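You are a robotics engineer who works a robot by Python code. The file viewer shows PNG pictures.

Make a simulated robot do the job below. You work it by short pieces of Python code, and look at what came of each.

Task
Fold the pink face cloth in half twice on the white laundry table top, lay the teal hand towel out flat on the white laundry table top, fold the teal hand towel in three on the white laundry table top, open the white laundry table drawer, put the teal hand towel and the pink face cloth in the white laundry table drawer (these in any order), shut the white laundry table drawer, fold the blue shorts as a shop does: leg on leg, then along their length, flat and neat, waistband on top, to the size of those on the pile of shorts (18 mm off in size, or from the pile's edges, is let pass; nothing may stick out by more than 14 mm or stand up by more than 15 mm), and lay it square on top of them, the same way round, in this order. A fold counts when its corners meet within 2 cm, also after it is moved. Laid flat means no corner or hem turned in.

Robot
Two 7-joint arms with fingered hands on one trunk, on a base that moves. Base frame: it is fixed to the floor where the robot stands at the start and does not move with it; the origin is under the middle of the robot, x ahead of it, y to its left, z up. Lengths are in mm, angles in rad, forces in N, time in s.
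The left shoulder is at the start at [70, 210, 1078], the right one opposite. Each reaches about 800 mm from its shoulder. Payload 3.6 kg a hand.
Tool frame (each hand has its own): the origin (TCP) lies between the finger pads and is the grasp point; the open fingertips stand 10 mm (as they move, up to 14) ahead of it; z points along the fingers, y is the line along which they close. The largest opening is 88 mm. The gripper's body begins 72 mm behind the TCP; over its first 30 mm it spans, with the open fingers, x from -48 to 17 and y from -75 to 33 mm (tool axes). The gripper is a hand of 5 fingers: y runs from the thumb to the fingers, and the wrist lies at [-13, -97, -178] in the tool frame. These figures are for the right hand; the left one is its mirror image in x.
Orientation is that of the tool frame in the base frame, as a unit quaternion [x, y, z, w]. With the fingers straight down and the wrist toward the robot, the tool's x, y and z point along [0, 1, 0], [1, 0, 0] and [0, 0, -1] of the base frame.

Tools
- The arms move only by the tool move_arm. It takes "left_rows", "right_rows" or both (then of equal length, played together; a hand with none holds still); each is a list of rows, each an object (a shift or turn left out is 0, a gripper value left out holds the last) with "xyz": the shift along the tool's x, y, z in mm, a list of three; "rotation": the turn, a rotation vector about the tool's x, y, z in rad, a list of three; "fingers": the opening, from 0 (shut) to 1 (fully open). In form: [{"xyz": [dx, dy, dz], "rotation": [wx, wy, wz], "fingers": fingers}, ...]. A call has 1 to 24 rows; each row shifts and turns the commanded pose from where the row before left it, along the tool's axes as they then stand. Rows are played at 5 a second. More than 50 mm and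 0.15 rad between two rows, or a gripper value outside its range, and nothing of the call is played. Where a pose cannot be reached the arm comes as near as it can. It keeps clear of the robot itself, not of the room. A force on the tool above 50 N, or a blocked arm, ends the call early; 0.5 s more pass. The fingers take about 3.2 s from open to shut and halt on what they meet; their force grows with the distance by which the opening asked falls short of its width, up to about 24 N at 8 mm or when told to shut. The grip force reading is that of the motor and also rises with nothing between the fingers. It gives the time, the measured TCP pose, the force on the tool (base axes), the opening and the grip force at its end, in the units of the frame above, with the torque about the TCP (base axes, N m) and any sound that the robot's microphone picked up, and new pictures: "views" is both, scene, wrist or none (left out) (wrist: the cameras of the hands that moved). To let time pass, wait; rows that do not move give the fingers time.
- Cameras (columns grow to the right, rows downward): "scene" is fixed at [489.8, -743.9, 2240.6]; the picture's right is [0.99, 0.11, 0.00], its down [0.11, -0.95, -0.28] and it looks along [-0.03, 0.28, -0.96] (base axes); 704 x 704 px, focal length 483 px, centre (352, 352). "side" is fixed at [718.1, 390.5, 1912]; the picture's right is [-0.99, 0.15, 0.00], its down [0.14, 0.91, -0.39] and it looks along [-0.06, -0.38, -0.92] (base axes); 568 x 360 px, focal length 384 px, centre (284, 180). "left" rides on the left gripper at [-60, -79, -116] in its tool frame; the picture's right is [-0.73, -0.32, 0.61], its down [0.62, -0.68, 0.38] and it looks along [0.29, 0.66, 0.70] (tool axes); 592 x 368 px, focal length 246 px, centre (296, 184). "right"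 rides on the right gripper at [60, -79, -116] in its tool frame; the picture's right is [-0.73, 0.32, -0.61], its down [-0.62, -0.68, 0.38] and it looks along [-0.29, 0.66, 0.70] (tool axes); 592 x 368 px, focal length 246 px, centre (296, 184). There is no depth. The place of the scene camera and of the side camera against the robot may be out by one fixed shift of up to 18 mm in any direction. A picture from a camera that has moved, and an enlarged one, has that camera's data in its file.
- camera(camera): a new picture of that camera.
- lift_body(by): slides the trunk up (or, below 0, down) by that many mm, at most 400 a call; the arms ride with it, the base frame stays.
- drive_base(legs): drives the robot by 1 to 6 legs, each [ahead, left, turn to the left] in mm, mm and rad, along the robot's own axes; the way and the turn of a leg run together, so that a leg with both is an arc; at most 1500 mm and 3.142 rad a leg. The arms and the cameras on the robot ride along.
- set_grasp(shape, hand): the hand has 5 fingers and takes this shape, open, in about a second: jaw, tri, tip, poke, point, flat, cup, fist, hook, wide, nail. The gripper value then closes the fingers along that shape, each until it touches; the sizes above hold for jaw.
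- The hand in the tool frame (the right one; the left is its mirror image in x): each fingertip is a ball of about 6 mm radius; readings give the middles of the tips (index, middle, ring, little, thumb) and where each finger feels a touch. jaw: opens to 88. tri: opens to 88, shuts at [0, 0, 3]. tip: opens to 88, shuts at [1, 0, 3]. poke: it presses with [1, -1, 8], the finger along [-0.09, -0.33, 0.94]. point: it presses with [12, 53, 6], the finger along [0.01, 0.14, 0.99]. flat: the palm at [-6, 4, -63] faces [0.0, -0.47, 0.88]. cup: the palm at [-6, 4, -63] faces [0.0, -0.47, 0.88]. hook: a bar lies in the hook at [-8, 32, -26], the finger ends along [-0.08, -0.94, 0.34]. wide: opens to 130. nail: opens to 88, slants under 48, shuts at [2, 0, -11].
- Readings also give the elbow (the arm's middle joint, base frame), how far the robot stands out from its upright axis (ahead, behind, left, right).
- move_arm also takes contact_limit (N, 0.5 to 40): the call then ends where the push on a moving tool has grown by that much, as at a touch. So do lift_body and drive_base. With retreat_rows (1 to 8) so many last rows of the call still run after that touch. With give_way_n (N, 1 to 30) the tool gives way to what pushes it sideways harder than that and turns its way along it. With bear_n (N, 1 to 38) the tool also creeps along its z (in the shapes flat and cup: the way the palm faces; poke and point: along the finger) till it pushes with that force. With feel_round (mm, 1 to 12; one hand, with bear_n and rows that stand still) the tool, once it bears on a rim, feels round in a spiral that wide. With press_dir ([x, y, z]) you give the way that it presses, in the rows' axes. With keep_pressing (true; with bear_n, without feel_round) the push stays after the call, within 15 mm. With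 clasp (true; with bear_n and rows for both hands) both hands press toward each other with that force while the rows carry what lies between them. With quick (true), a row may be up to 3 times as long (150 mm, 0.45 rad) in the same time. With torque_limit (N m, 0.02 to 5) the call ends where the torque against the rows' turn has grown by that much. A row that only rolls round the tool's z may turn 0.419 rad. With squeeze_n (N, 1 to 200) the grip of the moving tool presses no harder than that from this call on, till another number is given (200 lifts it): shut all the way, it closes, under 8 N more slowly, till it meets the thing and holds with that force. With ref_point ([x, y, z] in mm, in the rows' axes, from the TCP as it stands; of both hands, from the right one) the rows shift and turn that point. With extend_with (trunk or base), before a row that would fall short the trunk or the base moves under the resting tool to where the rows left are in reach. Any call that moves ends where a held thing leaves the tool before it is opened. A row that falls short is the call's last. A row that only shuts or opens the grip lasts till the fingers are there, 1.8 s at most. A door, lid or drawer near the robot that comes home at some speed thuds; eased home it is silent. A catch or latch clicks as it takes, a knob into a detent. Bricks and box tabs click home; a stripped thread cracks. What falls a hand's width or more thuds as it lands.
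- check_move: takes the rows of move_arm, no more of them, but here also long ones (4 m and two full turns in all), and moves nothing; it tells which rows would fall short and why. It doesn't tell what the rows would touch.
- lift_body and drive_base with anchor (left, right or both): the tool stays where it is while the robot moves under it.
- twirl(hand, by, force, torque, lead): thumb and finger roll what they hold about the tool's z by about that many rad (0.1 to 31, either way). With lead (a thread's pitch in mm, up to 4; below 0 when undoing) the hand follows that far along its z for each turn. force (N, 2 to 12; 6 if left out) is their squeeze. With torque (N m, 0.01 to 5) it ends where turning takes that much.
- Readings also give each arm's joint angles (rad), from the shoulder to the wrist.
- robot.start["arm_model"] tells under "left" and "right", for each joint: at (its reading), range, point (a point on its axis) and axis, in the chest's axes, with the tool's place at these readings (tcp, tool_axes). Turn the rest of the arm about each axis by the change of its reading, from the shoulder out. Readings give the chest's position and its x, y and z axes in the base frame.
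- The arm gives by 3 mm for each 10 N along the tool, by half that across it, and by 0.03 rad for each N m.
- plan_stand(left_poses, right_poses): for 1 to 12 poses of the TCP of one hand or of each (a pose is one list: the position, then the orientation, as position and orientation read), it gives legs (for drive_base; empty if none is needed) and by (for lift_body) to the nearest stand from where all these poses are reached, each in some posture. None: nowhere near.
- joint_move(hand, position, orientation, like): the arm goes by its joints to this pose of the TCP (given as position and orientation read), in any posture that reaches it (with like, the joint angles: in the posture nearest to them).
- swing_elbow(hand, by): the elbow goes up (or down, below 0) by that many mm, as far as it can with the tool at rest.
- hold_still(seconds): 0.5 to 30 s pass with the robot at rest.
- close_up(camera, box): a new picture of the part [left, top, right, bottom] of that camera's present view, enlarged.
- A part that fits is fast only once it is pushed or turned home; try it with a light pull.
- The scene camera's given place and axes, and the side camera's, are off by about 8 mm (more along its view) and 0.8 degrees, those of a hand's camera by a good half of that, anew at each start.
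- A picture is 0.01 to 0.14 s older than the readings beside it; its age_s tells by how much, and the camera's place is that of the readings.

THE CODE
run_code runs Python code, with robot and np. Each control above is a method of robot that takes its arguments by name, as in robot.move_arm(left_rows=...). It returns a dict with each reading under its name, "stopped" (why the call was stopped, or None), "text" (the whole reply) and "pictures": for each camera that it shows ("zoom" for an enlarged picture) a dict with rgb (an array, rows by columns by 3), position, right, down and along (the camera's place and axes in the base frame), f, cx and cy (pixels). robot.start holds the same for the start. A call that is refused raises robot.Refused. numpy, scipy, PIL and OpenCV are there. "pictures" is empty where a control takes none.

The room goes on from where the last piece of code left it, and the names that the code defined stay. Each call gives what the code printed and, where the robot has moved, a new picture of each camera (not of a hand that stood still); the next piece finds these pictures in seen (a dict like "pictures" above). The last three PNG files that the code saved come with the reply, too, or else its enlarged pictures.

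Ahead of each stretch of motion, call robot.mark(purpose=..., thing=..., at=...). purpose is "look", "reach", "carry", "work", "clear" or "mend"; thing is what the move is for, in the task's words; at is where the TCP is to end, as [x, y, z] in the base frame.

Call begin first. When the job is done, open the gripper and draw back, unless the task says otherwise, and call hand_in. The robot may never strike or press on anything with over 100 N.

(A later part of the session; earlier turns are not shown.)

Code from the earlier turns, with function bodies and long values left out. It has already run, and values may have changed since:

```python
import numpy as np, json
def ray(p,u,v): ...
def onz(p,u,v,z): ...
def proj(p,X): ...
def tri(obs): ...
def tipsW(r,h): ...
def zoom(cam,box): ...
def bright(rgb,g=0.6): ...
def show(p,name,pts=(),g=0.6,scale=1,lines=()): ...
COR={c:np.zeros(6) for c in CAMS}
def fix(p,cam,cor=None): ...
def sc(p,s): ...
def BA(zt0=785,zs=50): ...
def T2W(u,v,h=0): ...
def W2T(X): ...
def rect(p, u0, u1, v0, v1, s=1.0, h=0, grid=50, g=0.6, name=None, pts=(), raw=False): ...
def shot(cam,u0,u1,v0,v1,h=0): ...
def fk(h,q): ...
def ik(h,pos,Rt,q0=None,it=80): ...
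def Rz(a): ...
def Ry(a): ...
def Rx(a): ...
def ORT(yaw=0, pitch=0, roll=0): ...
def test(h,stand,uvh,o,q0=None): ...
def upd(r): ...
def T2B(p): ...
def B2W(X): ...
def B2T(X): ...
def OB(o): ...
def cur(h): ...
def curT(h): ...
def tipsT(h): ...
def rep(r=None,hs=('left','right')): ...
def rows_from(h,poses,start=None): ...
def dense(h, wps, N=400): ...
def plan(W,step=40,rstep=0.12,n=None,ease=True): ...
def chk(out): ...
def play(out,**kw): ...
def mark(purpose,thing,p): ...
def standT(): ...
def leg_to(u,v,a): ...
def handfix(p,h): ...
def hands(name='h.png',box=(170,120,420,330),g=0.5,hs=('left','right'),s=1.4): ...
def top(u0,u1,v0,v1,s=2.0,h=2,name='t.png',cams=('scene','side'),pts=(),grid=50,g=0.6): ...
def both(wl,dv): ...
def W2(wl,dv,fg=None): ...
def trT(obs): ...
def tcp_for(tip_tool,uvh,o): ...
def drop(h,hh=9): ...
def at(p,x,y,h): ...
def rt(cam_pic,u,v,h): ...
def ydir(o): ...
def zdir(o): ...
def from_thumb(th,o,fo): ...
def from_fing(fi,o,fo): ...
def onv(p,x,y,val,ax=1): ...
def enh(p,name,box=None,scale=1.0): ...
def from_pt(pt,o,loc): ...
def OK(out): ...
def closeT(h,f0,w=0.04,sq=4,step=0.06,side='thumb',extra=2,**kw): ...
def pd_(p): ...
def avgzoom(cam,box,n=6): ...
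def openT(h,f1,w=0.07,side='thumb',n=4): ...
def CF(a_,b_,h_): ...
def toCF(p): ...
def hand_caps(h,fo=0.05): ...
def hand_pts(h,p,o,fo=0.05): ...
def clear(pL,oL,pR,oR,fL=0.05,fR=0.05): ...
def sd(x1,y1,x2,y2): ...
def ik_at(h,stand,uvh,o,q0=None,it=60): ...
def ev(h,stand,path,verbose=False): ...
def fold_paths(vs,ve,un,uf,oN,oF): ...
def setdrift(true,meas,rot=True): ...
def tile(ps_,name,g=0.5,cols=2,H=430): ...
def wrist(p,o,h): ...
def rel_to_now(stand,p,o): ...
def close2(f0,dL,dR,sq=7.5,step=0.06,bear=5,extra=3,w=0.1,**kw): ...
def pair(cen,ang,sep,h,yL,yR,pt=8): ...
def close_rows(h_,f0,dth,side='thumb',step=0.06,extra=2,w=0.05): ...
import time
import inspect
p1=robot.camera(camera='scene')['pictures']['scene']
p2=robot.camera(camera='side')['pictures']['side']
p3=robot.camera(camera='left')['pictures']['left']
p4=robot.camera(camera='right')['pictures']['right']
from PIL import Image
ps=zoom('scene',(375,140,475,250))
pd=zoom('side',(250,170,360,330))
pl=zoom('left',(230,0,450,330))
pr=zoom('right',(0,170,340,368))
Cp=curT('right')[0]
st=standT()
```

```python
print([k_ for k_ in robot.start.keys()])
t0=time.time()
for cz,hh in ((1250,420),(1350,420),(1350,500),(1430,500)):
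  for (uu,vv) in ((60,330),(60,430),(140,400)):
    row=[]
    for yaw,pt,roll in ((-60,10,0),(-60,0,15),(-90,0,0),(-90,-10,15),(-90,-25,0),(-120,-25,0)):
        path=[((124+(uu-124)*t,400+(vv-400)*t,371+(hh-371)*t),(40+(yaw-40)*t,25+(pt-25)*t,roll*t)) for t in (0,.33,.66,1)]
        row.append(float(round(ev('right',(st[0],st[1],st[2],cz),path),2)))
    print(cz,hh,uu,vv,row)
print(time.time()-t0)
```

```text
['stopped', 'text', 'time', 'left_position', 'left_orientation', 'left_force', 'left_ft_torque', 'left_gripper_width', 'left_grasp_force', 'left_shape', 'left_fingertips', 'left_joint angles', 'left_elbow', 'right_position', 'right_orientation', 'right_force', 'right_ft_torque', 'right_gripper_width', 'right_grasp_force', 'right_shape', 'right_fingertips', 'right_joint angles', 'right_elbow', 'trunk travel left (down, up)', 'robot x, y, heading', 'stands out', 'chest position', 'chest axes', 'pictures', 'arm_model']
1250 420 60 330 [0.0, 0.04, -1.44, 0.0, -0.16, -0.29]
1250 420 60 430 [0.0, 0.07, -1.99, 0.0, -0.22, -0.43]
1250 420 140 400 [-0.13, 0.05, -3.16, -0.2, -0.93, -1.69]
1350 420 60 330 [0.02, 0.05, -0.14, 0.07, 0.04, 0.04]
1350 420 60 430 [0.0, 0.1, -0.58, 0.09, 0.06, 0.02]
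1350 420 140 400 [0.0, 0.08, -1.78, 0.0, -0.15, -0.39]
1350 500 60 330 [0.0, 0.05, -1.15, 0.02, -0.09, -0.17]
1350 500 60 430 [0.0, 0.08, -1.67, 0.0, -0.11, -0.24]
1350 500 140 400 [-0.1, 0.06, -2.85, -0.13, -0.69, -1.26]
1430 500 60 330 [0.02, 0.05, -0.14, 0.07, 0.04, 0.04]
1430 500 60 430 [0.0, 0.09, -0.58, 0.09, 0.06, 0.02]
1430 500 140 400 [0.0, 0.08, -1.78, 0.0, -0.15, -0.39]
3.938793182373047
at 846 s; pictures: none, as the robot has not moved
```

```python
for o_ in ((-20,20,10),(-30,15,10),(-20,25,0),(-35,20,15)):
    print(o_, round(ev('right',(st[0],st[1],st[2],1074),[((124,400,371),(40,25,0)),((85,410,350),(10,22,5)),((45,415,330),o_),((190,290,100),(10,30,0))]),2))
out=plan({'right':[((50,415,335),(-28,20,10),None)]},step=25,rstep=.1)
if OK(out):
    mark('work','teal hand towel',(50,415,335))
    r=play(out); rep(r)
    robot.hold_still(seconds=1.0)
    ps=zoom('scene',(345,140,465,260)); pd=zoom('side',(250,170,380,330)); pl=zoom('left',(230,0,592,368)); pr=zoom('right',(0,100,400,368))
    tile([ps,pd,pl,pr],'a3.png',H=600)
```

```text
(-20, 20, 10) 0.1
(-30, 15, 10) 0.08
(-20, 25, 0) 0.06
(-35, 20, 15) 0.06
15 rows: every row is in reach
right fingertips at the last pose, as now bent (base frame): [[561.0, 96.0, 1114.0], [559.0, 82.0, 1111.0], [555.0, 69.0, 1110.0], [551.0, 54.0, 1119.0], [548.0, 93.0, 1108.0]]
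left T [ 10.4 591.3 170. ] o [-25.2  24.7 -35. ] F [0.6, 1.2, 1.4] w 42.3 g 0.1 q [ 1.5   1.2  -1.62  2.19  1.35 -0.27  0.73]
right T [ 50.3 415.5 335.6] o [-27.8  19.9   9.6] F [0.6, -0.7, -0.3] w 0.0 g 5.2 q [ 2.55  0.42 -2.06  1.99  1.37 -1.41  1.99]
t 849.5 chest z 1072.7
at 851 s; pictures: scene, right, side, a3.png
```

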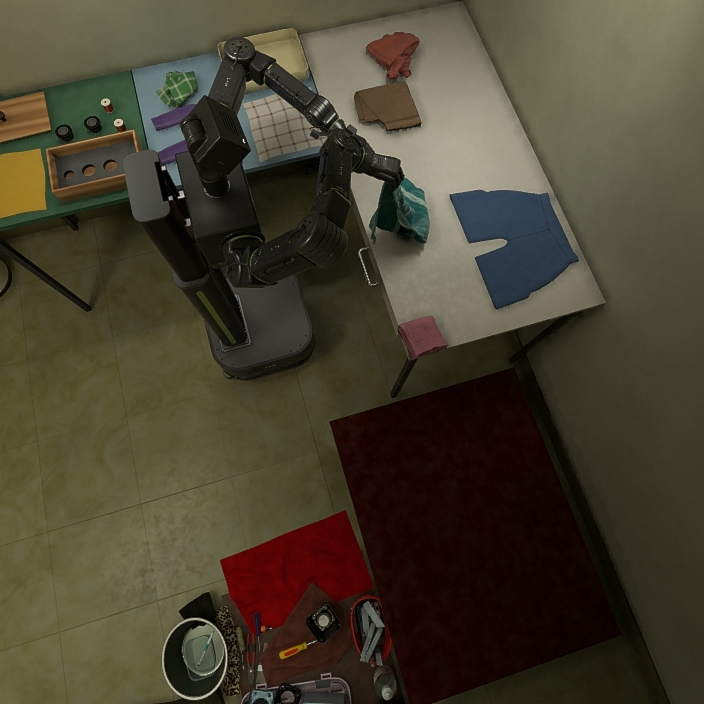

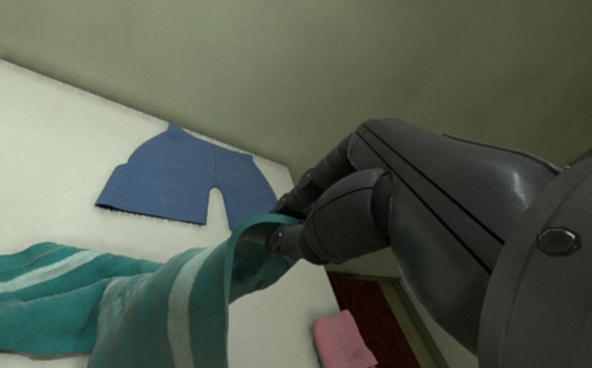

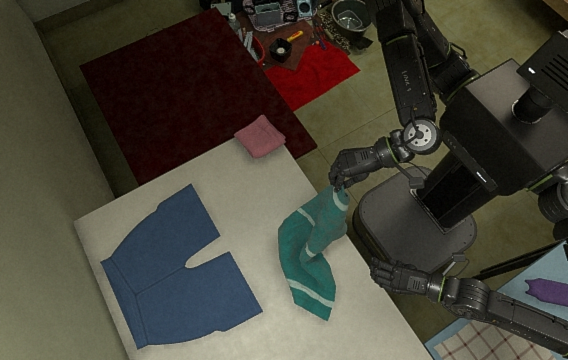

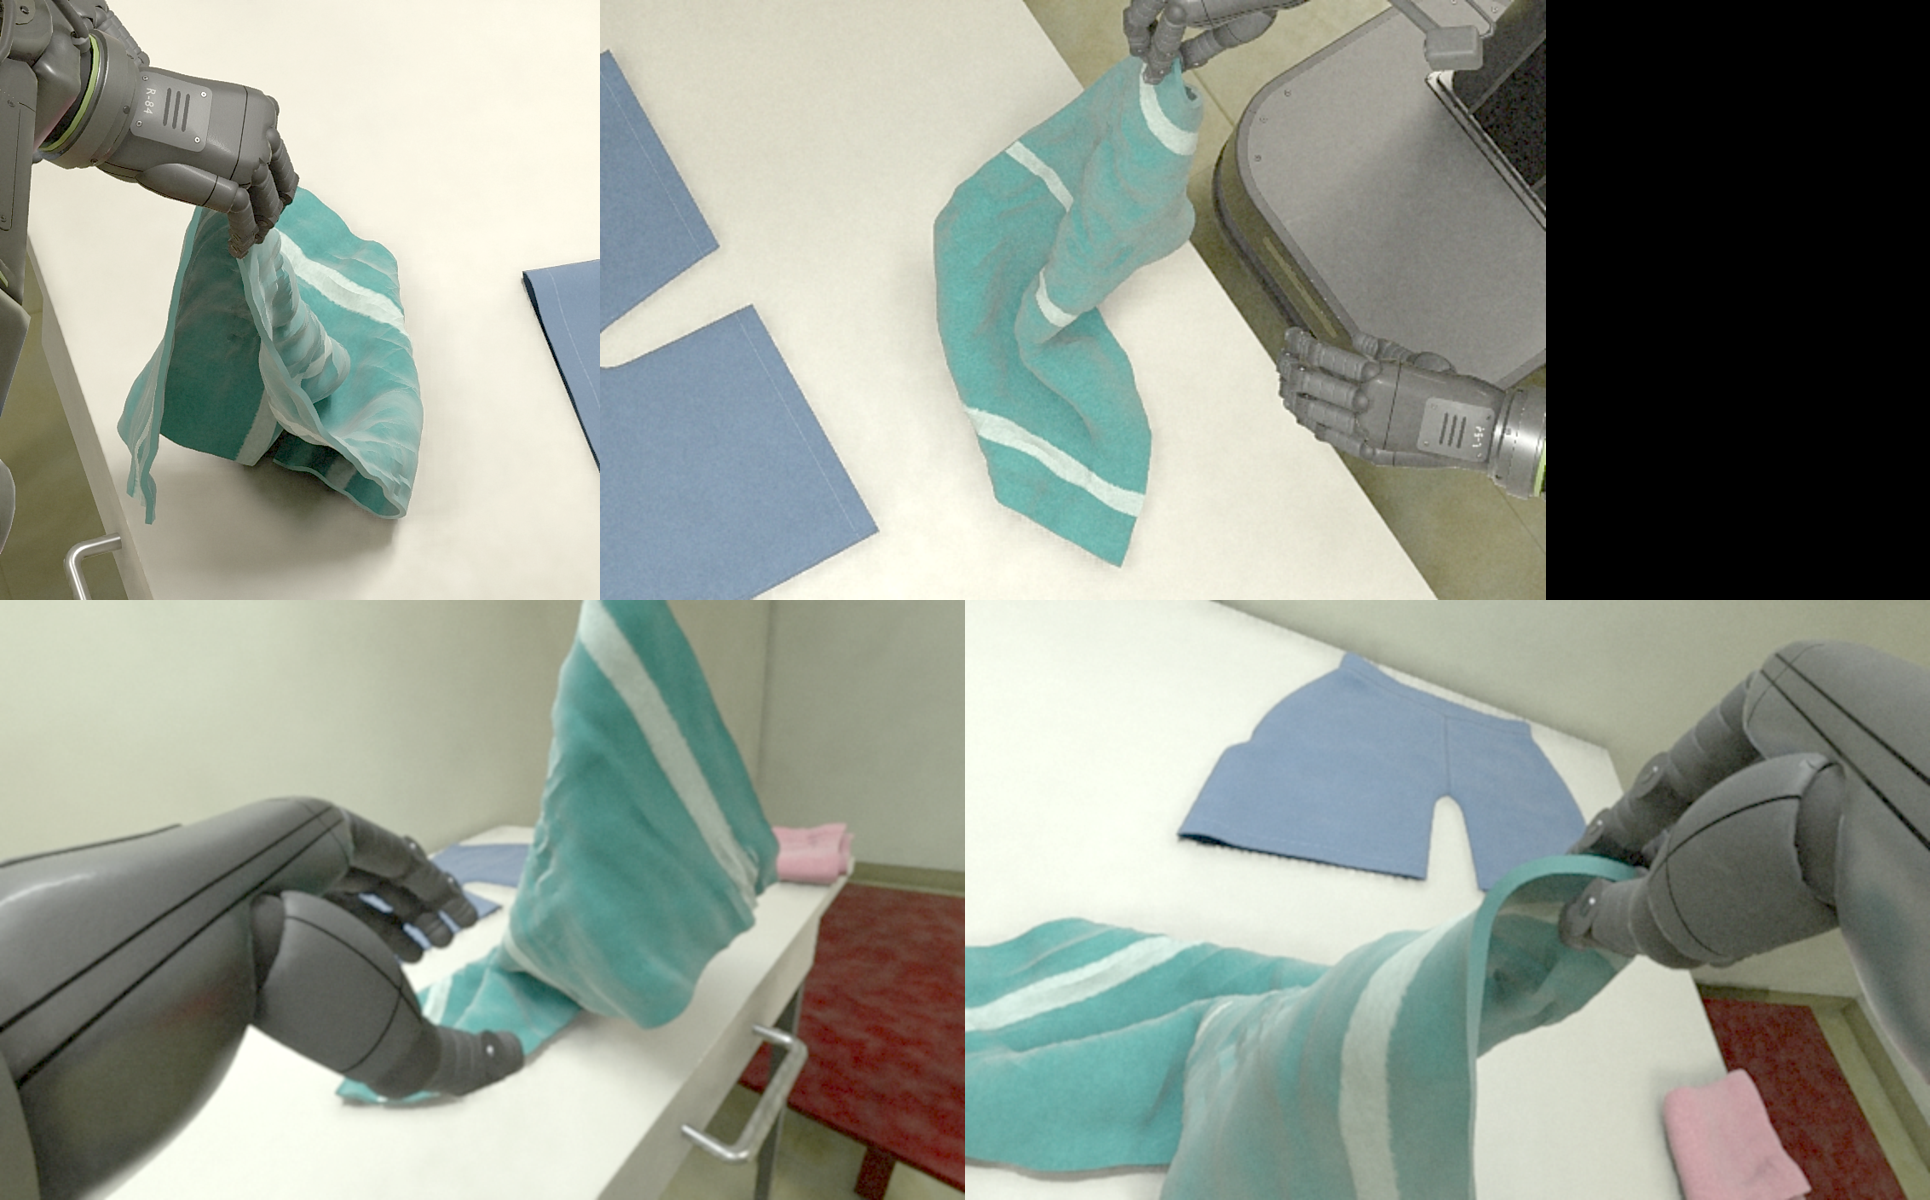

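```python
Cp=curT('right')[0]
sS=704/600
for hh in (60,75,90,105): 
    A_=at(ps,150*sS,522*sS,hh); print(hh,A_,np.linalg.norm(A_-Cp).round())
sL=pl['rgb'].shape[0]/600
print(trT([(ps,150*sS,522*sS),(pl,775*sL,282*sL)]))
print('bulge',trT([(ps,120*sS,425*sS),(pl,660*sL,425*sL)]))
z1=zoom('left',(440,120,560,290)); show(z1,'a1.png',scale=2.2)
z2=zoom('scene',(360,205,400,255)); show(z2,'a2.png',scale=1)
```

```text
60 [-42.1 396.3  60. ] 291.0
75 [-45.2 388.6  75. ] 279.0
90 [-48.3 380.8  90. ] 267.0
105 [-51.4 373.  105. ] 256.0
(array([-34.4, 371.9, 117.2]), [19.4, 19.4])
bulge (array([-15.7, 478.4,  61.2]), [24.7, 24.7])
at 851 s; pictures: a1.png, a2.png
```

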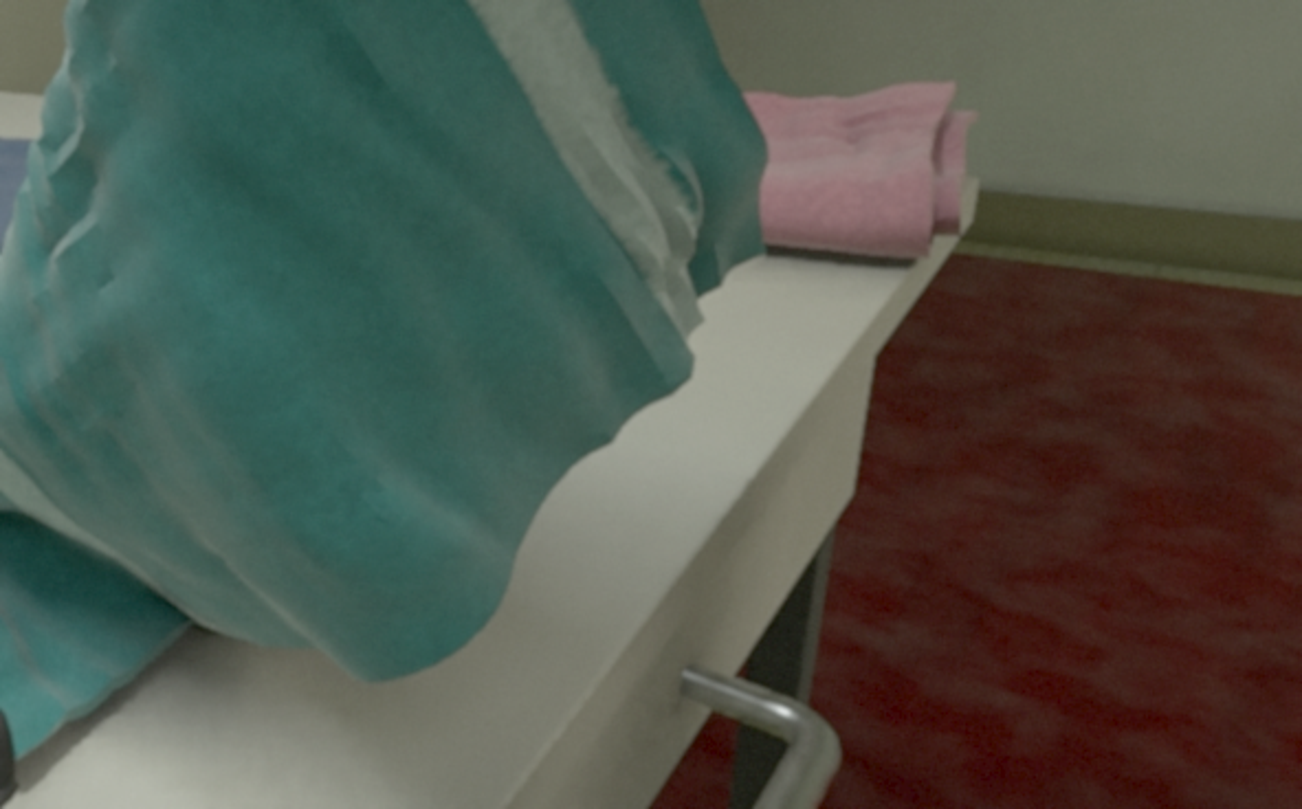

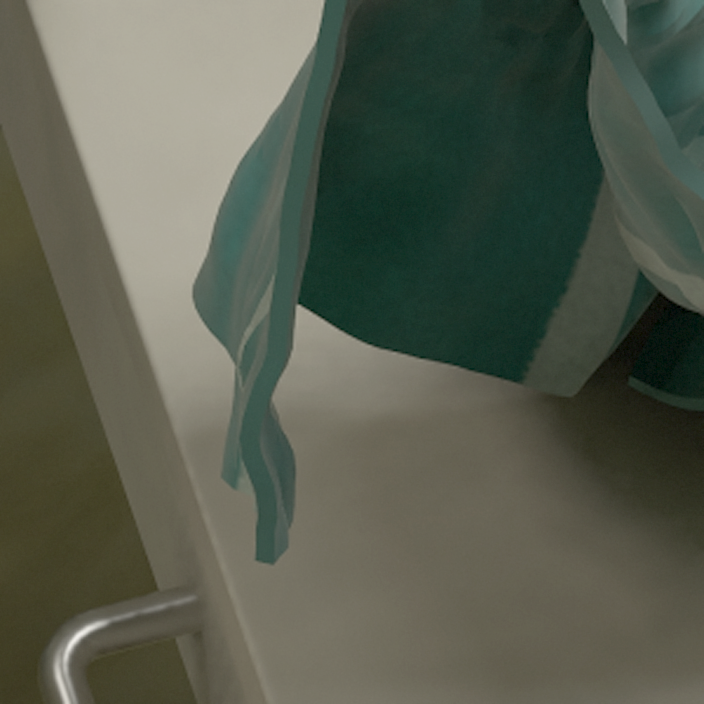

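```python
for stn in ((st[0],st[1],0,1074),(-467,380,0,1074),(-520,380,0,1074),(-520,300,0,1074),(-520,380,0.2,1074),(-500,330,0.3,1074)):
    row=[]
    for yw in (-25,-10,0,10):
        row.append(float(round(ev('left',stn,[((-60,390,40),(yw,50,0)),((10,380,15),(yw,55,0))]),2)))
    print(stn,row,round(ev('right',stn,[((160,260,95),(45,30,0))]),2))
```

```text
(np.float64(-468.84497325674204), np.float64(493.0244712471584), 0, 1074) [0.27, -0.21, -0.37, -0.6] 0.63
(-467, 380, 0, 1074) [0.18, 0.18, -0.22, -0.6] 0.78
(-520, 380, 0, 1074) [0.31, 0.34, 0.04, -0.11] 0.72
(-520, 300, 0, 1074) [0.25, 0.23, 0.25, 0.08] 0.78
(-520, 380, 0.2, 1074) [0.45, 0.47, 0.21, -0.16] 0.8
(-500, 330, 0.3, 1074) [0.4, 0.4, 0.26, -0.03] 0.78
at 851 s; pictures: none, as the robot has not moved
```

```python
out=plan({'right':[((62,405,262),(-22,20,8),None),((105,345,185),(5,24,3),None),((150,275,115),(40,30,0),None)]},step=25,rstep=.1)
if OK(out):
    mark('work','teal hand towel',(150,275,115))
    r=play(out); rep(r)
    ps=zoom('scene',(345,160,465,290)); pd=zoom('side',(250,160,390,330)); pl=zoom('left',(230,60,592,368)); pr=zoom('right',(0,100,400,368))
    tile([ps,pd,pl,pr],'a3.png',H=600)
```

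```text
17 rows: every row is in reach
right fingertips at the last pose, as now bent (base frame): [[700.0, 7.0, 893.0], [713.0, -1.0, 892.0], [723.0, -10.0, 893.0], [732.0, -21.0, 903.0], [701.0, -6.0, 886.0]]
left T [ 10.3 590.6 170.1] o [-25.2  24.7 -35. ] F [1.3, 1.3, 0.9] w 42.3 g 0.0 q [ 1.5   1.2  -1.62  2.19  1.34 -0.27  0.73]
right T [148.9 274.  114.7] o [39.8 30.3  0.1] F [0.4, 0.0, 0.0] w 0.0 g 6.2 q [ 1.91  1.03 -2.27  1.69  0.32  0.12  1.34]
t 854.8 chest z 1074.3
at 855 s; pictures: scene, right, side, a3.png
```

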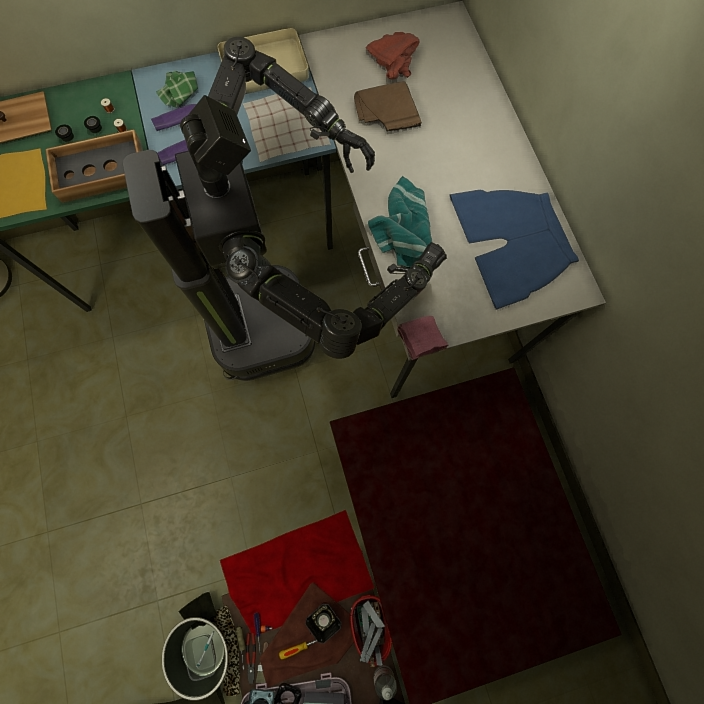

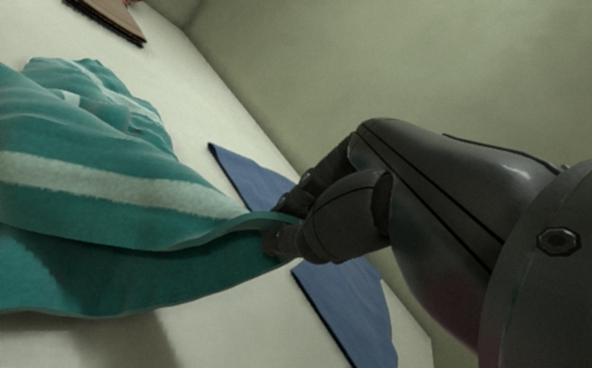

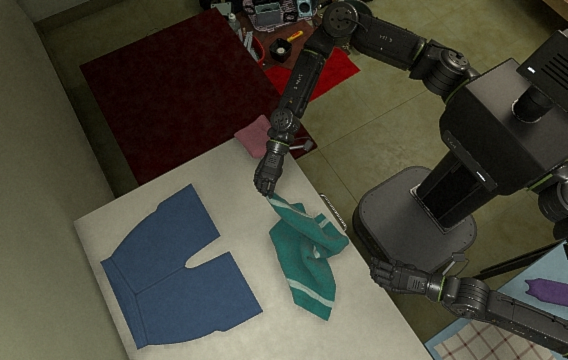

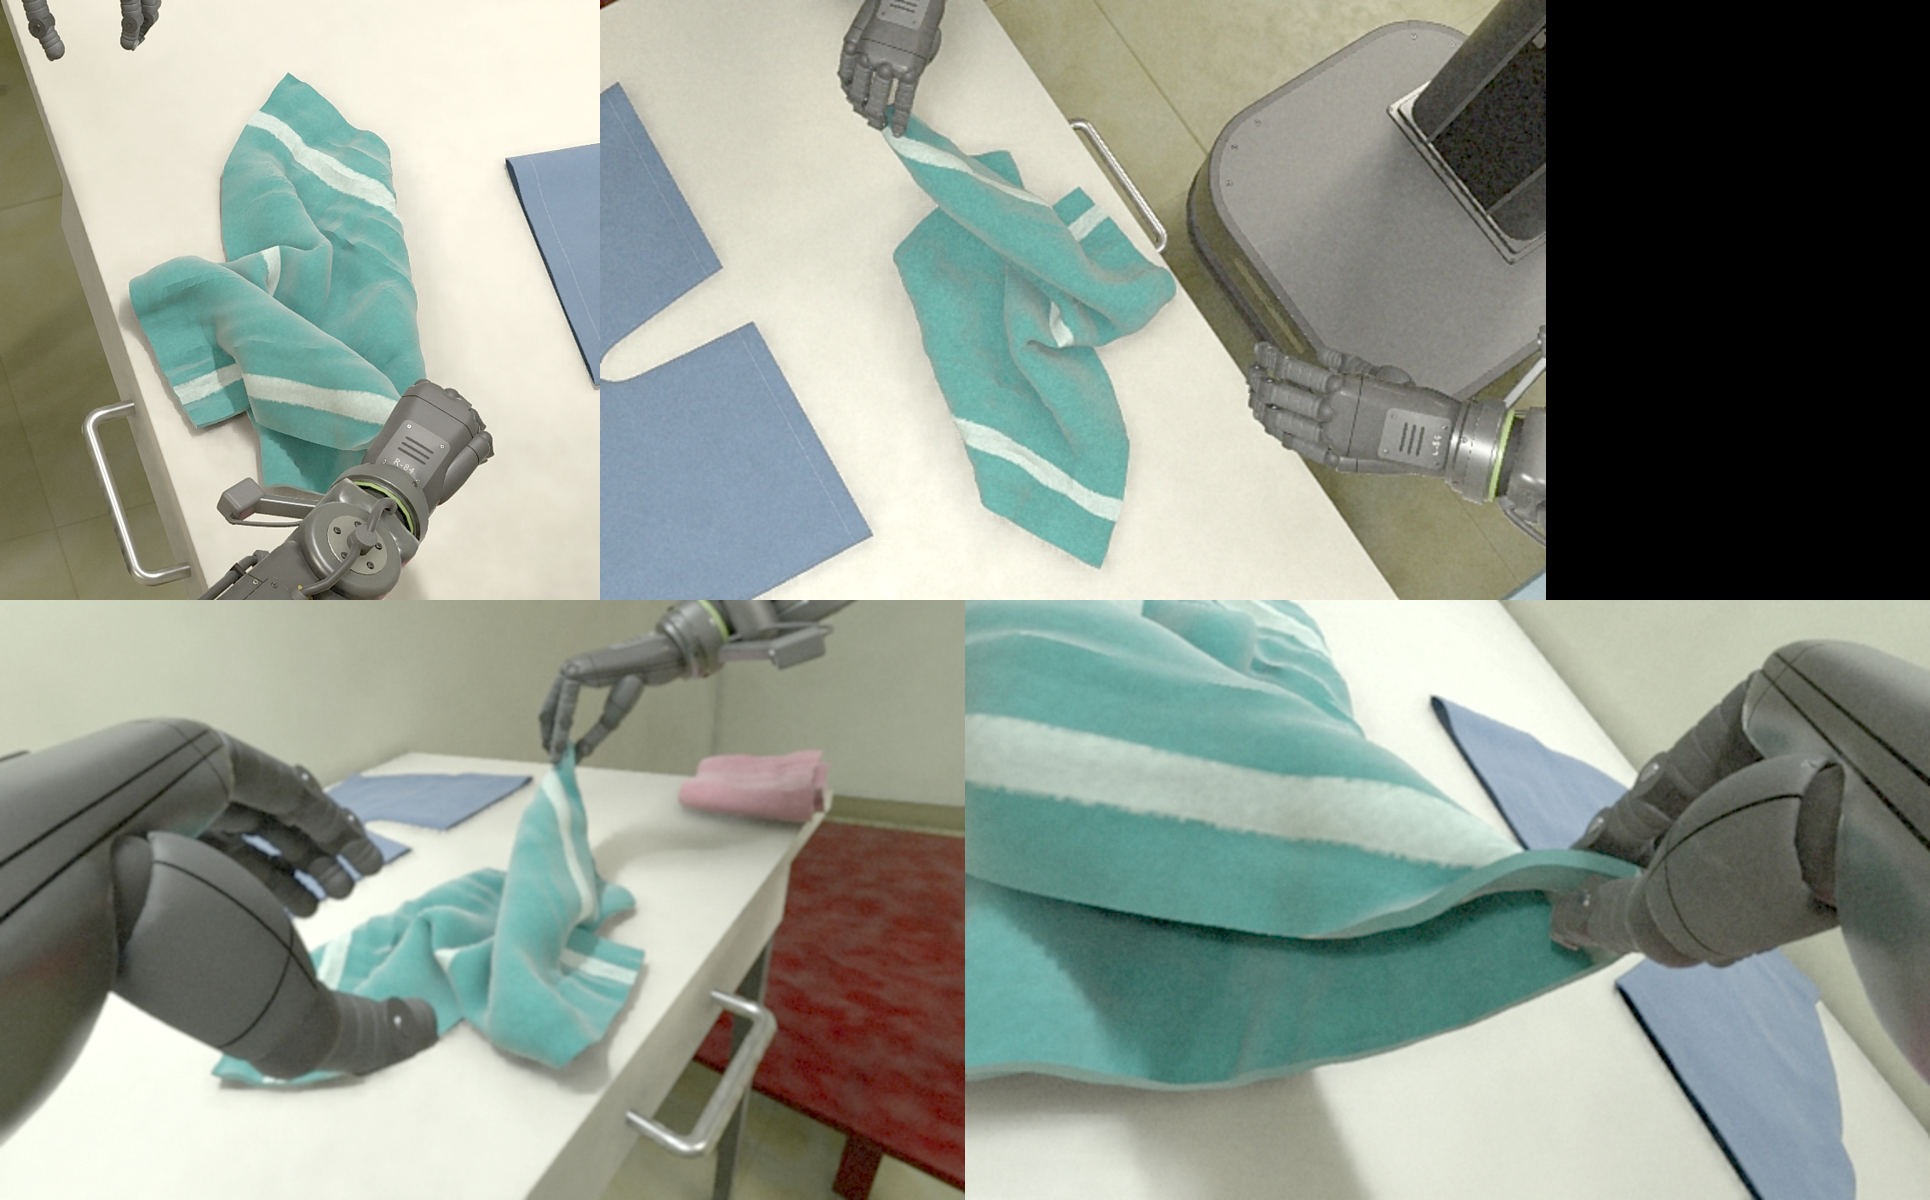

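```python
top(-50,170,300,560,s=3.2,h=6,name='a1.png',grid=20)
```

```text
at 855 s; pictures: a1.png
```

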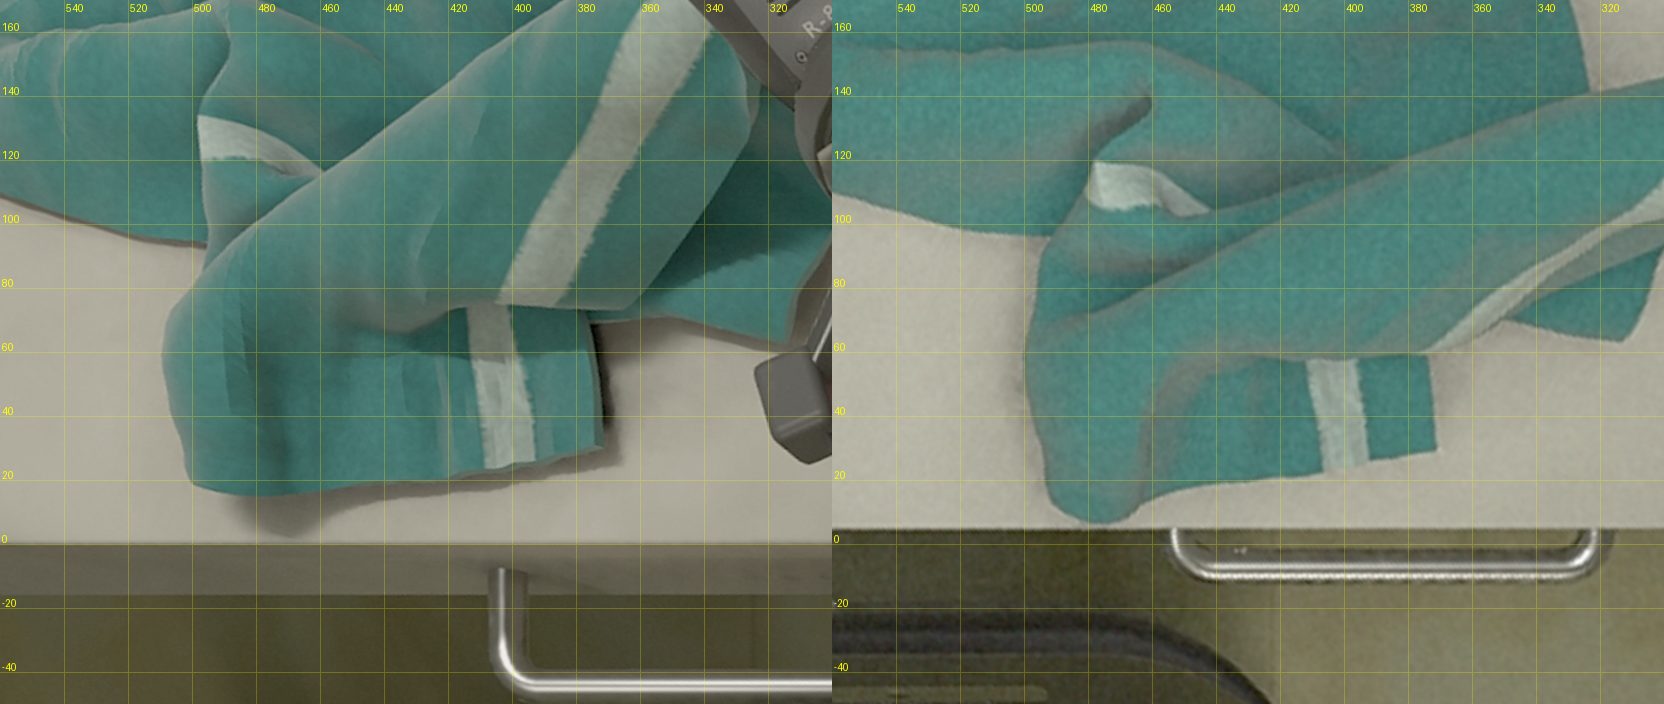

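```python
for stn in ((-520,330,0,1074),(-540,330,0,1074),(-530,310,0,1074)):
    print(stn,[float(round(ev('left',stn,p_),2)) for p_ in ([((15,400,-5),(0,30,0)),((-25,420,-5),(-30,30,0))],[((10,390,20),(0,55,0))],[((10,390,20),(8,55,0))],[((150,470,490),(-40,25,-20))],[((-10,470,30),(-50,55,0))])],
      [float(round(ev('right',stn,p_),2)) for p_ in ([((149,274,115),(40,30,0))],[((150,215,490),(25,25,0))],[((-10,215,30),(25,55,0))])])
print(leg_to(-530,320,0))
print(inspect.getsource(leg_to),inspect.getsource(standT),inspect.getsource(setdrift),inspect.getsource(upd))
```

```text
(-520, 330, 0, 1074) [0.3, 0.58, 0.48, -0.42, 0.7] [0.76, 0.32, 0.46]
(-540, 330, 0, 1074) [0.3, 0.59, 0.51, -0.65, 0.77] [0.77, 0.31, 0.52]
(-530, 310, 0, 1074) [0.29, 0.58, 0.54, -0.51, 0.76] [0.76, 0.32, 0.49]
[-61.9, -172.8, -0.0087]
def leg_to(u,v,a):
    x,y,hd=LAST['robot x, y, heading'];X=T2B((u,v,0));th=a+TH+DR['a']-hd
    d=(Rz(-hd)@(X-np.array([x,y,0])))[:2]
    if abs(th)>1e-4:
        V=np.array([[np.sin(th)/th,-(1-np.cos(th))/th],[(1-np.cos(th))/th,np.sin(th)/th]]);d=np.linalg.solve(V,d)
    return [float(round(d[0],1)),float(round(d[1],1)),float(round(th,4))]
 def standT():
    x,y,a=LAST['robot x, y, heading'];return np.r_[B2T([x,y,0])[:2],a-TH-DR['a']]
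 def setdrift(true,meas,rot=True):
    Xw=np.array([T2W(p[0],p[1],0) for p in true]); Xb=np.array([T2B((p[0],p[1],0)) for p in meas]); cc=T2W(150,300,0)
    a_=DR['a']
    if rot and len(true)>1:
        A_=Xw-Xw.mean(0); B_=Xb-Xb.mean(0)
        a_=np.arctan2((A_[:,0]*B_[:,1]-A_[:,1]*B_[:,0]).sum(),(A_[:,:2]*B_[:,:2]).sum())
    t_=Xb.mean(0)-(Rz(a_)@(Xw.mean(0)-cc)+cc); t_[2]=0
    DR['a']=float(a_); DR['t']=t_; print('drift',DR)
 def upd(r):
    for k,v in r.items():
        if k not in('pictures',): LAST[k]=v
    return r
at 855 s; pictures: none, as the robot has not moved
```

```python
mark('reach','teal hand towel',(-40,428,170))
r=upd(robot.drive_base(legs=[leg_to(-520,330,0)],anchor='right')); rep(r); print(standT())
print(tipsT('left').round(1)); print(tipsT('right').round(1))
top(-50,170,300,560,s=3.2,h=6,name='a1.png',grid=20)
ps=zoom('scene',(330,170,460,300)); pd=zoom('side',(250,150,390,300))
show(ps,'a2.png',pts=[T2W(*t_) for t_ in np.r_[tipsT('left'),tipsT('right')]],scale=1.3); show(pd,'a3.png',pts=[T2W(*t_) for t_ in np.r_[tipsT('left'),tipsT('right')]],scale=2)
```

```text
left T [-41.7 424.5 169.8] o [-25.8  24.8 -35.1] F [1.0, 1.2, 1.3] w 42.3 g 0.0 q [ 1.5   1.2  -1.62  2.19  1.34 -0.27  0.73]
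right T [149.  275.2 114.3] o [39.7 30.1  0.1] F [0.8, -0.9, -0.4] w 0.0 g 6.0 q [ 1.72  0.6  -2.03  1.51  0.42 -0.15  1.36]
t 858.8 chest z 1074.2
[-515.943  329.079   -0.   ]
[[-22.6 408.2 181.9]
 [-13.7 417.8 174.8]
 [ -5.8 427.7 169.2]
 [  2.8 443.  171.6]
 [-64.3 433.5 155.9]]
[[149.6 283.1 113.2]
 [158.3 269.8 111.9]
 [163.1 257.6 112.8]
 [168.  243.9 123.2]
 [144.4 271.4 106. ]]
at 859 s; pictures: scene, left, side, a1.png, a2.png, a3.png
```

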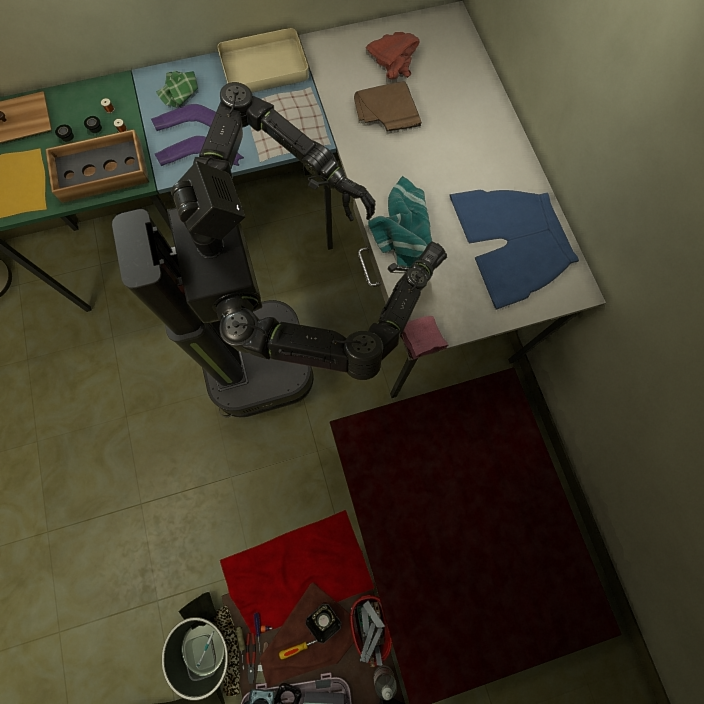

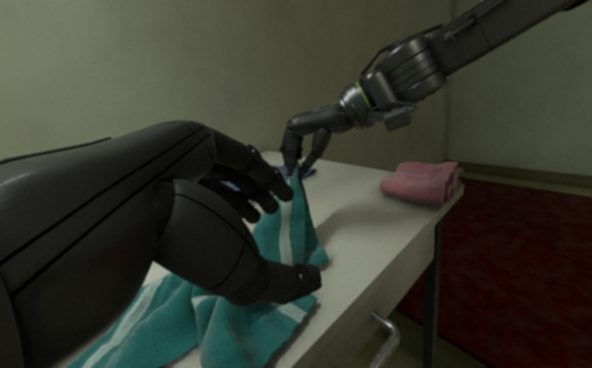

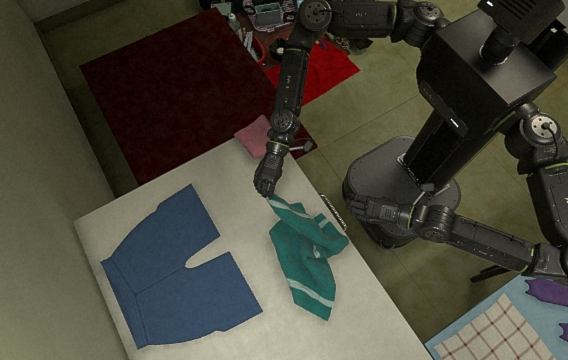

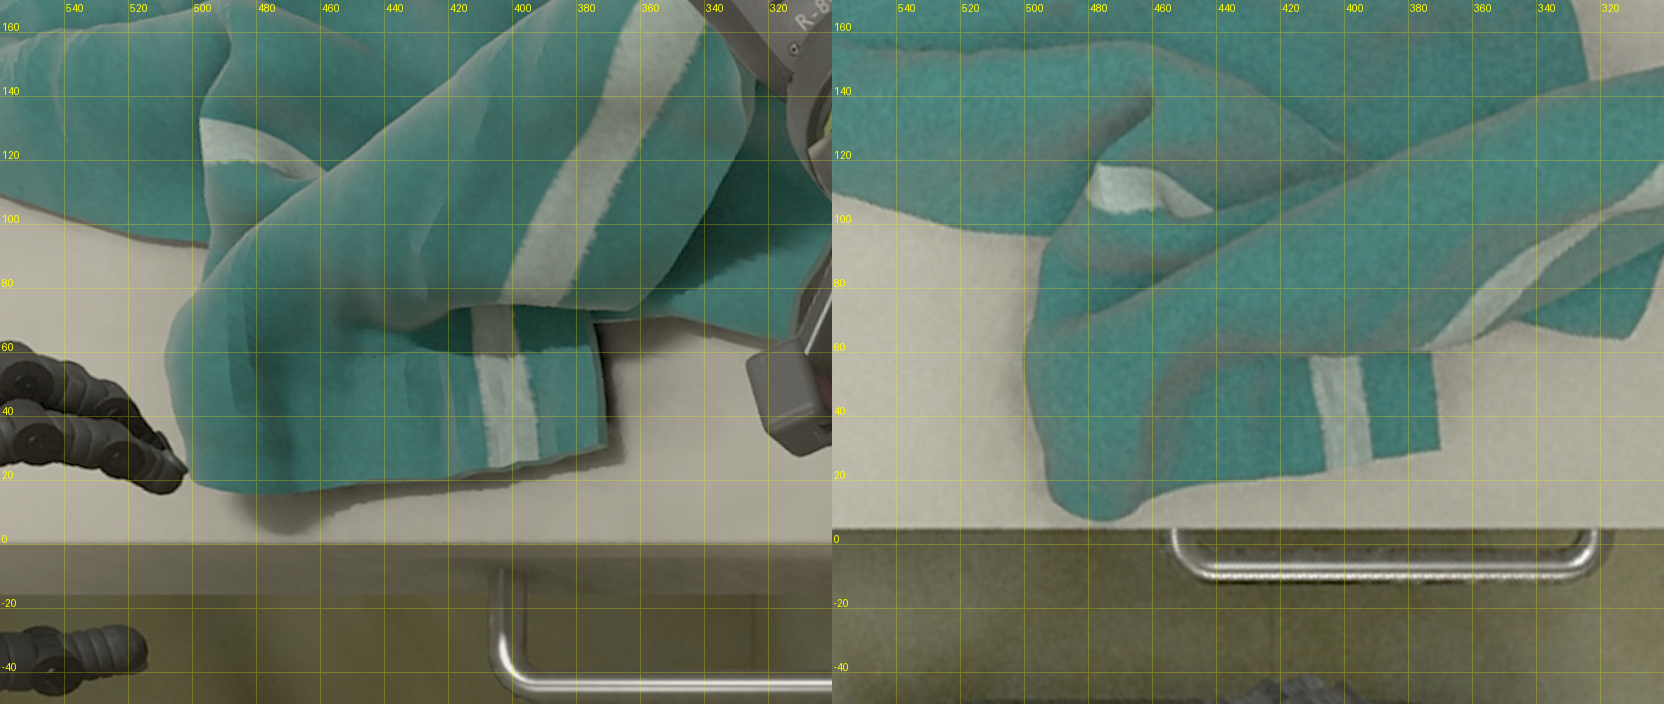

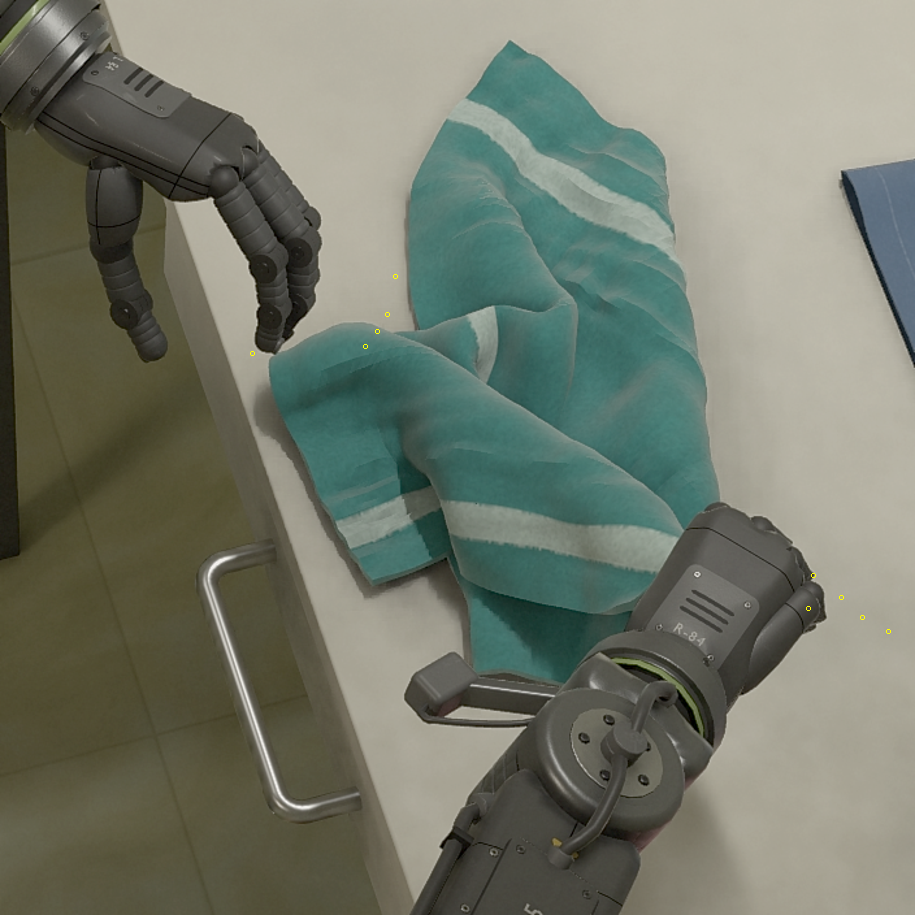

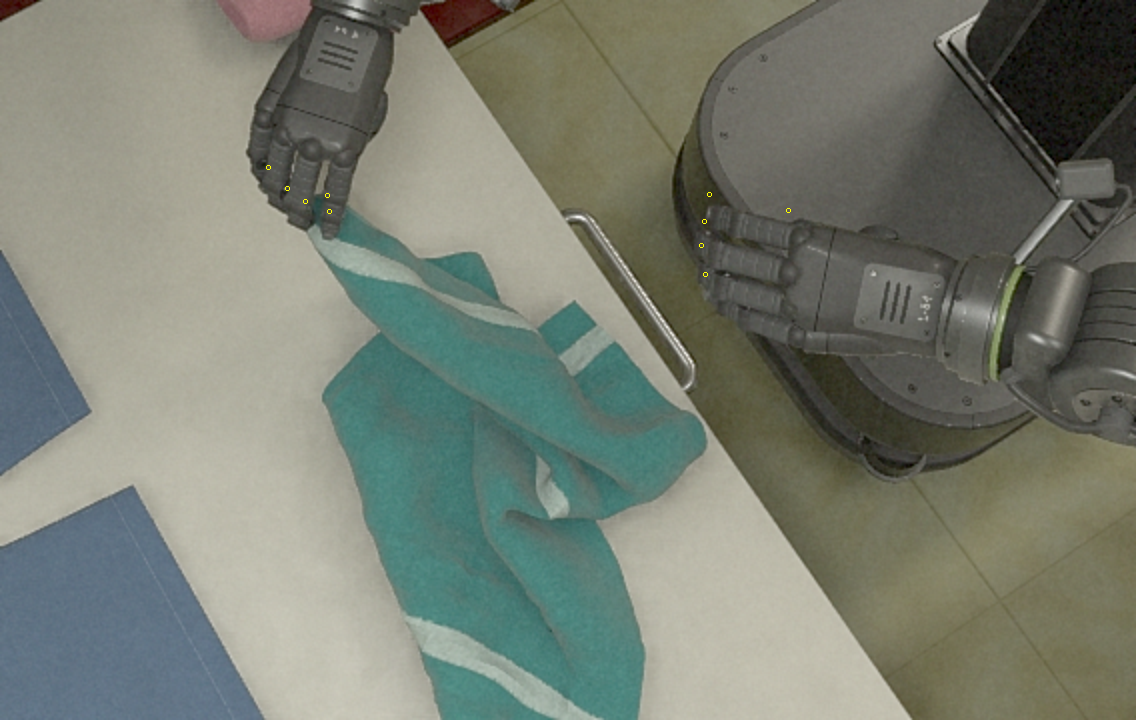

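```python
print(COR)
def Z(cam,box):
    p_=zoom(cam,box)
    return fix(p_,cam) if cam in ('scene','side') else handfix(p_,cam)
ps=Z('scene',(330,180,390,240)); pd=Z('side',(335,180,405,235))
show(ps,'a2.png',pts=[T2W(*t_) for t_ in tipsT('left')],scale=1.3); show(pd,'a3.png',pts=[T2W(*t_) for t_ in tipsT('left')],scale=2)
```

```text
{'scene': array([-0.005,  0.019, -0.   , 18.13 , -8.236,  5.617]), 'side': array([ 0.005, -0.002, -0.001, -1.818, -2.151, 18.652]), 'left': array([-0.012,  0.001, -0.01 ,  4.974, -0.449, 11.69 ]), 'right': array([-0.008,  0.004,  0.003,  5.02 ,  1.518,  6.022])}
at 859 s; pictures: a2.png, a3.png
```

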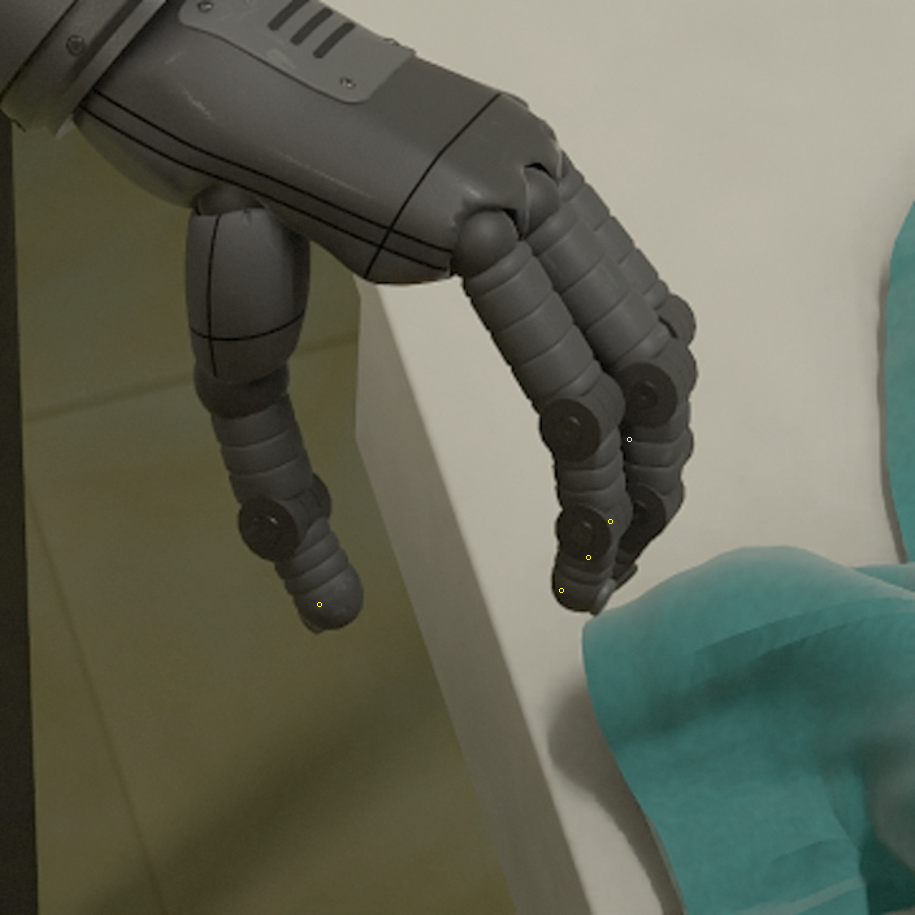

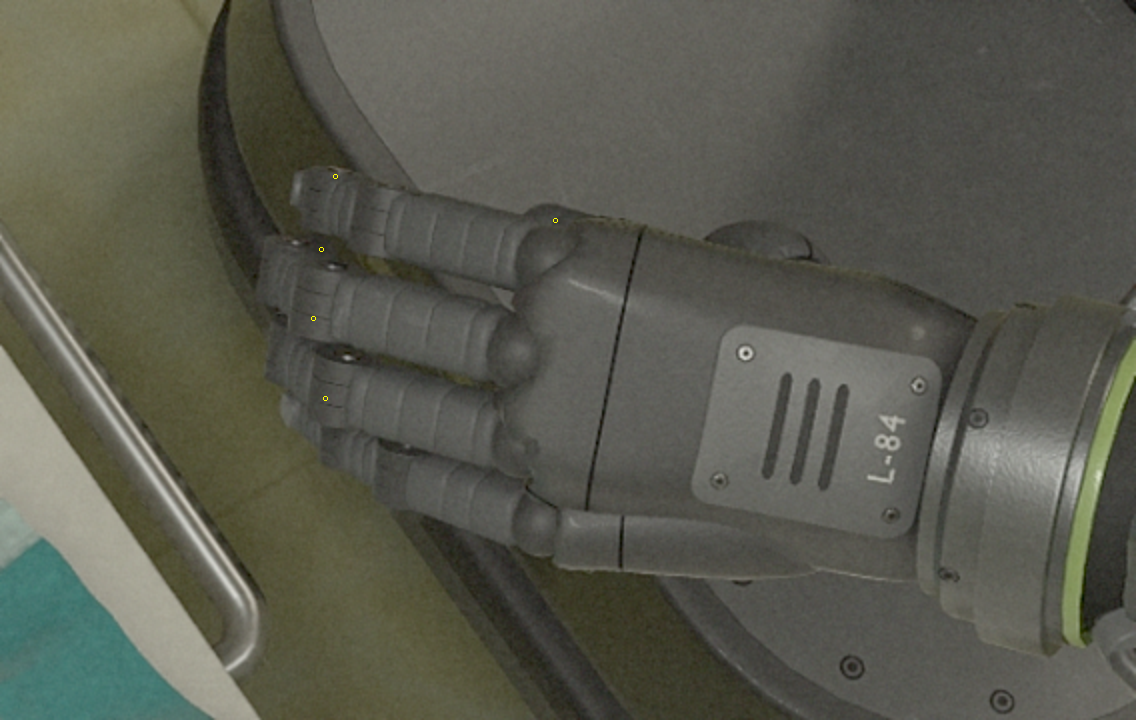

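```python
tt=tipsT('left')
tr=[at(ps,581/1.3,583/1.3,tt[0][2]),at(ps,331/1.3,598/1.3,tt[4][2]),at(pd,318/2,190/2,tt[0][2])]
print(tr,tt[0],tt[4])
setdrift(tr,[tt[0],tt[4],tt[0]],rot=False)
print(curT('left'),curT('right'))
o1=(0,30,0); fo=0.8
Rm=ORT(*o1); idx_t=np.array([-5,6+43*fo,2.5]); th_t=np.array([0,-7-43*fo,1.5])
p1=np.array([50,391,22.])-Rm@idx_t; print(p1,p1+Rm@th_t)
out=plan({'left':[(p1+[-18,3,55],(-5,29,-8),fo),(p1,o1,fo)]},step=30,rstep=.1)
if OK(out):
    mark('reach','teal hand towel',p1)
    r=play(out); rep(r,('left',)); print(tipsT('left').round(1))
    pl=Z('left',(170,100,450,368)); ps=Z('scene',(355,215,415,275))
    tile([ps,pl],'a3.png',H=700)
```

```text
[array([-18.5, 408.8, 181.9]), array([-61.6, 434.3, 155.9]), array([-17.9, 408.8, 181.9])] [-22.61  408.217 181.898] [-64.322 433.536 155.886]
drift {'t': array([-1.511, -0.355,  0.   ]), 'a': 0.0}
(array([-37.835, 425.164, 169.8  ]), array([-25.773,  24.76 , -35.106])) (array([152.85, 275.86, 114.3 ]), array([39.657, 30.055,  0.098]))
[ 13.763 396.      3.965] [-21.341 396.    -18.034]
12 rows: every row is in reach
left fingertips at the last pose, as now bent (base frame): [[551.0, 63.0, 795.0], [546.0, 76.0, 796.0], [539.0, 89.0, 798.0], [531.0, 99.0, 808.0], [505.0, 49.0, 768.0]]
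left T [ 13.4 396.    4.1] o [ 0.1 30.1  0.2] F [0.7, 1.6, 0.9] w 71.4 g 0.1 q [ 0.8   0.59 -1.36  2.04 -0.25 -1.41  1.44]
t 861.9 chest z 1074.9
[[ 50.5 390.5  21.5]
 [ 50.8 405.5  22.3]
 [ 48.8 418.6  24.6]
 [ 43.  432.5  36.7]
 [-21.8 396.6 -20.3]]
at 862 s; pictures: scene, left, side, a3.png
```

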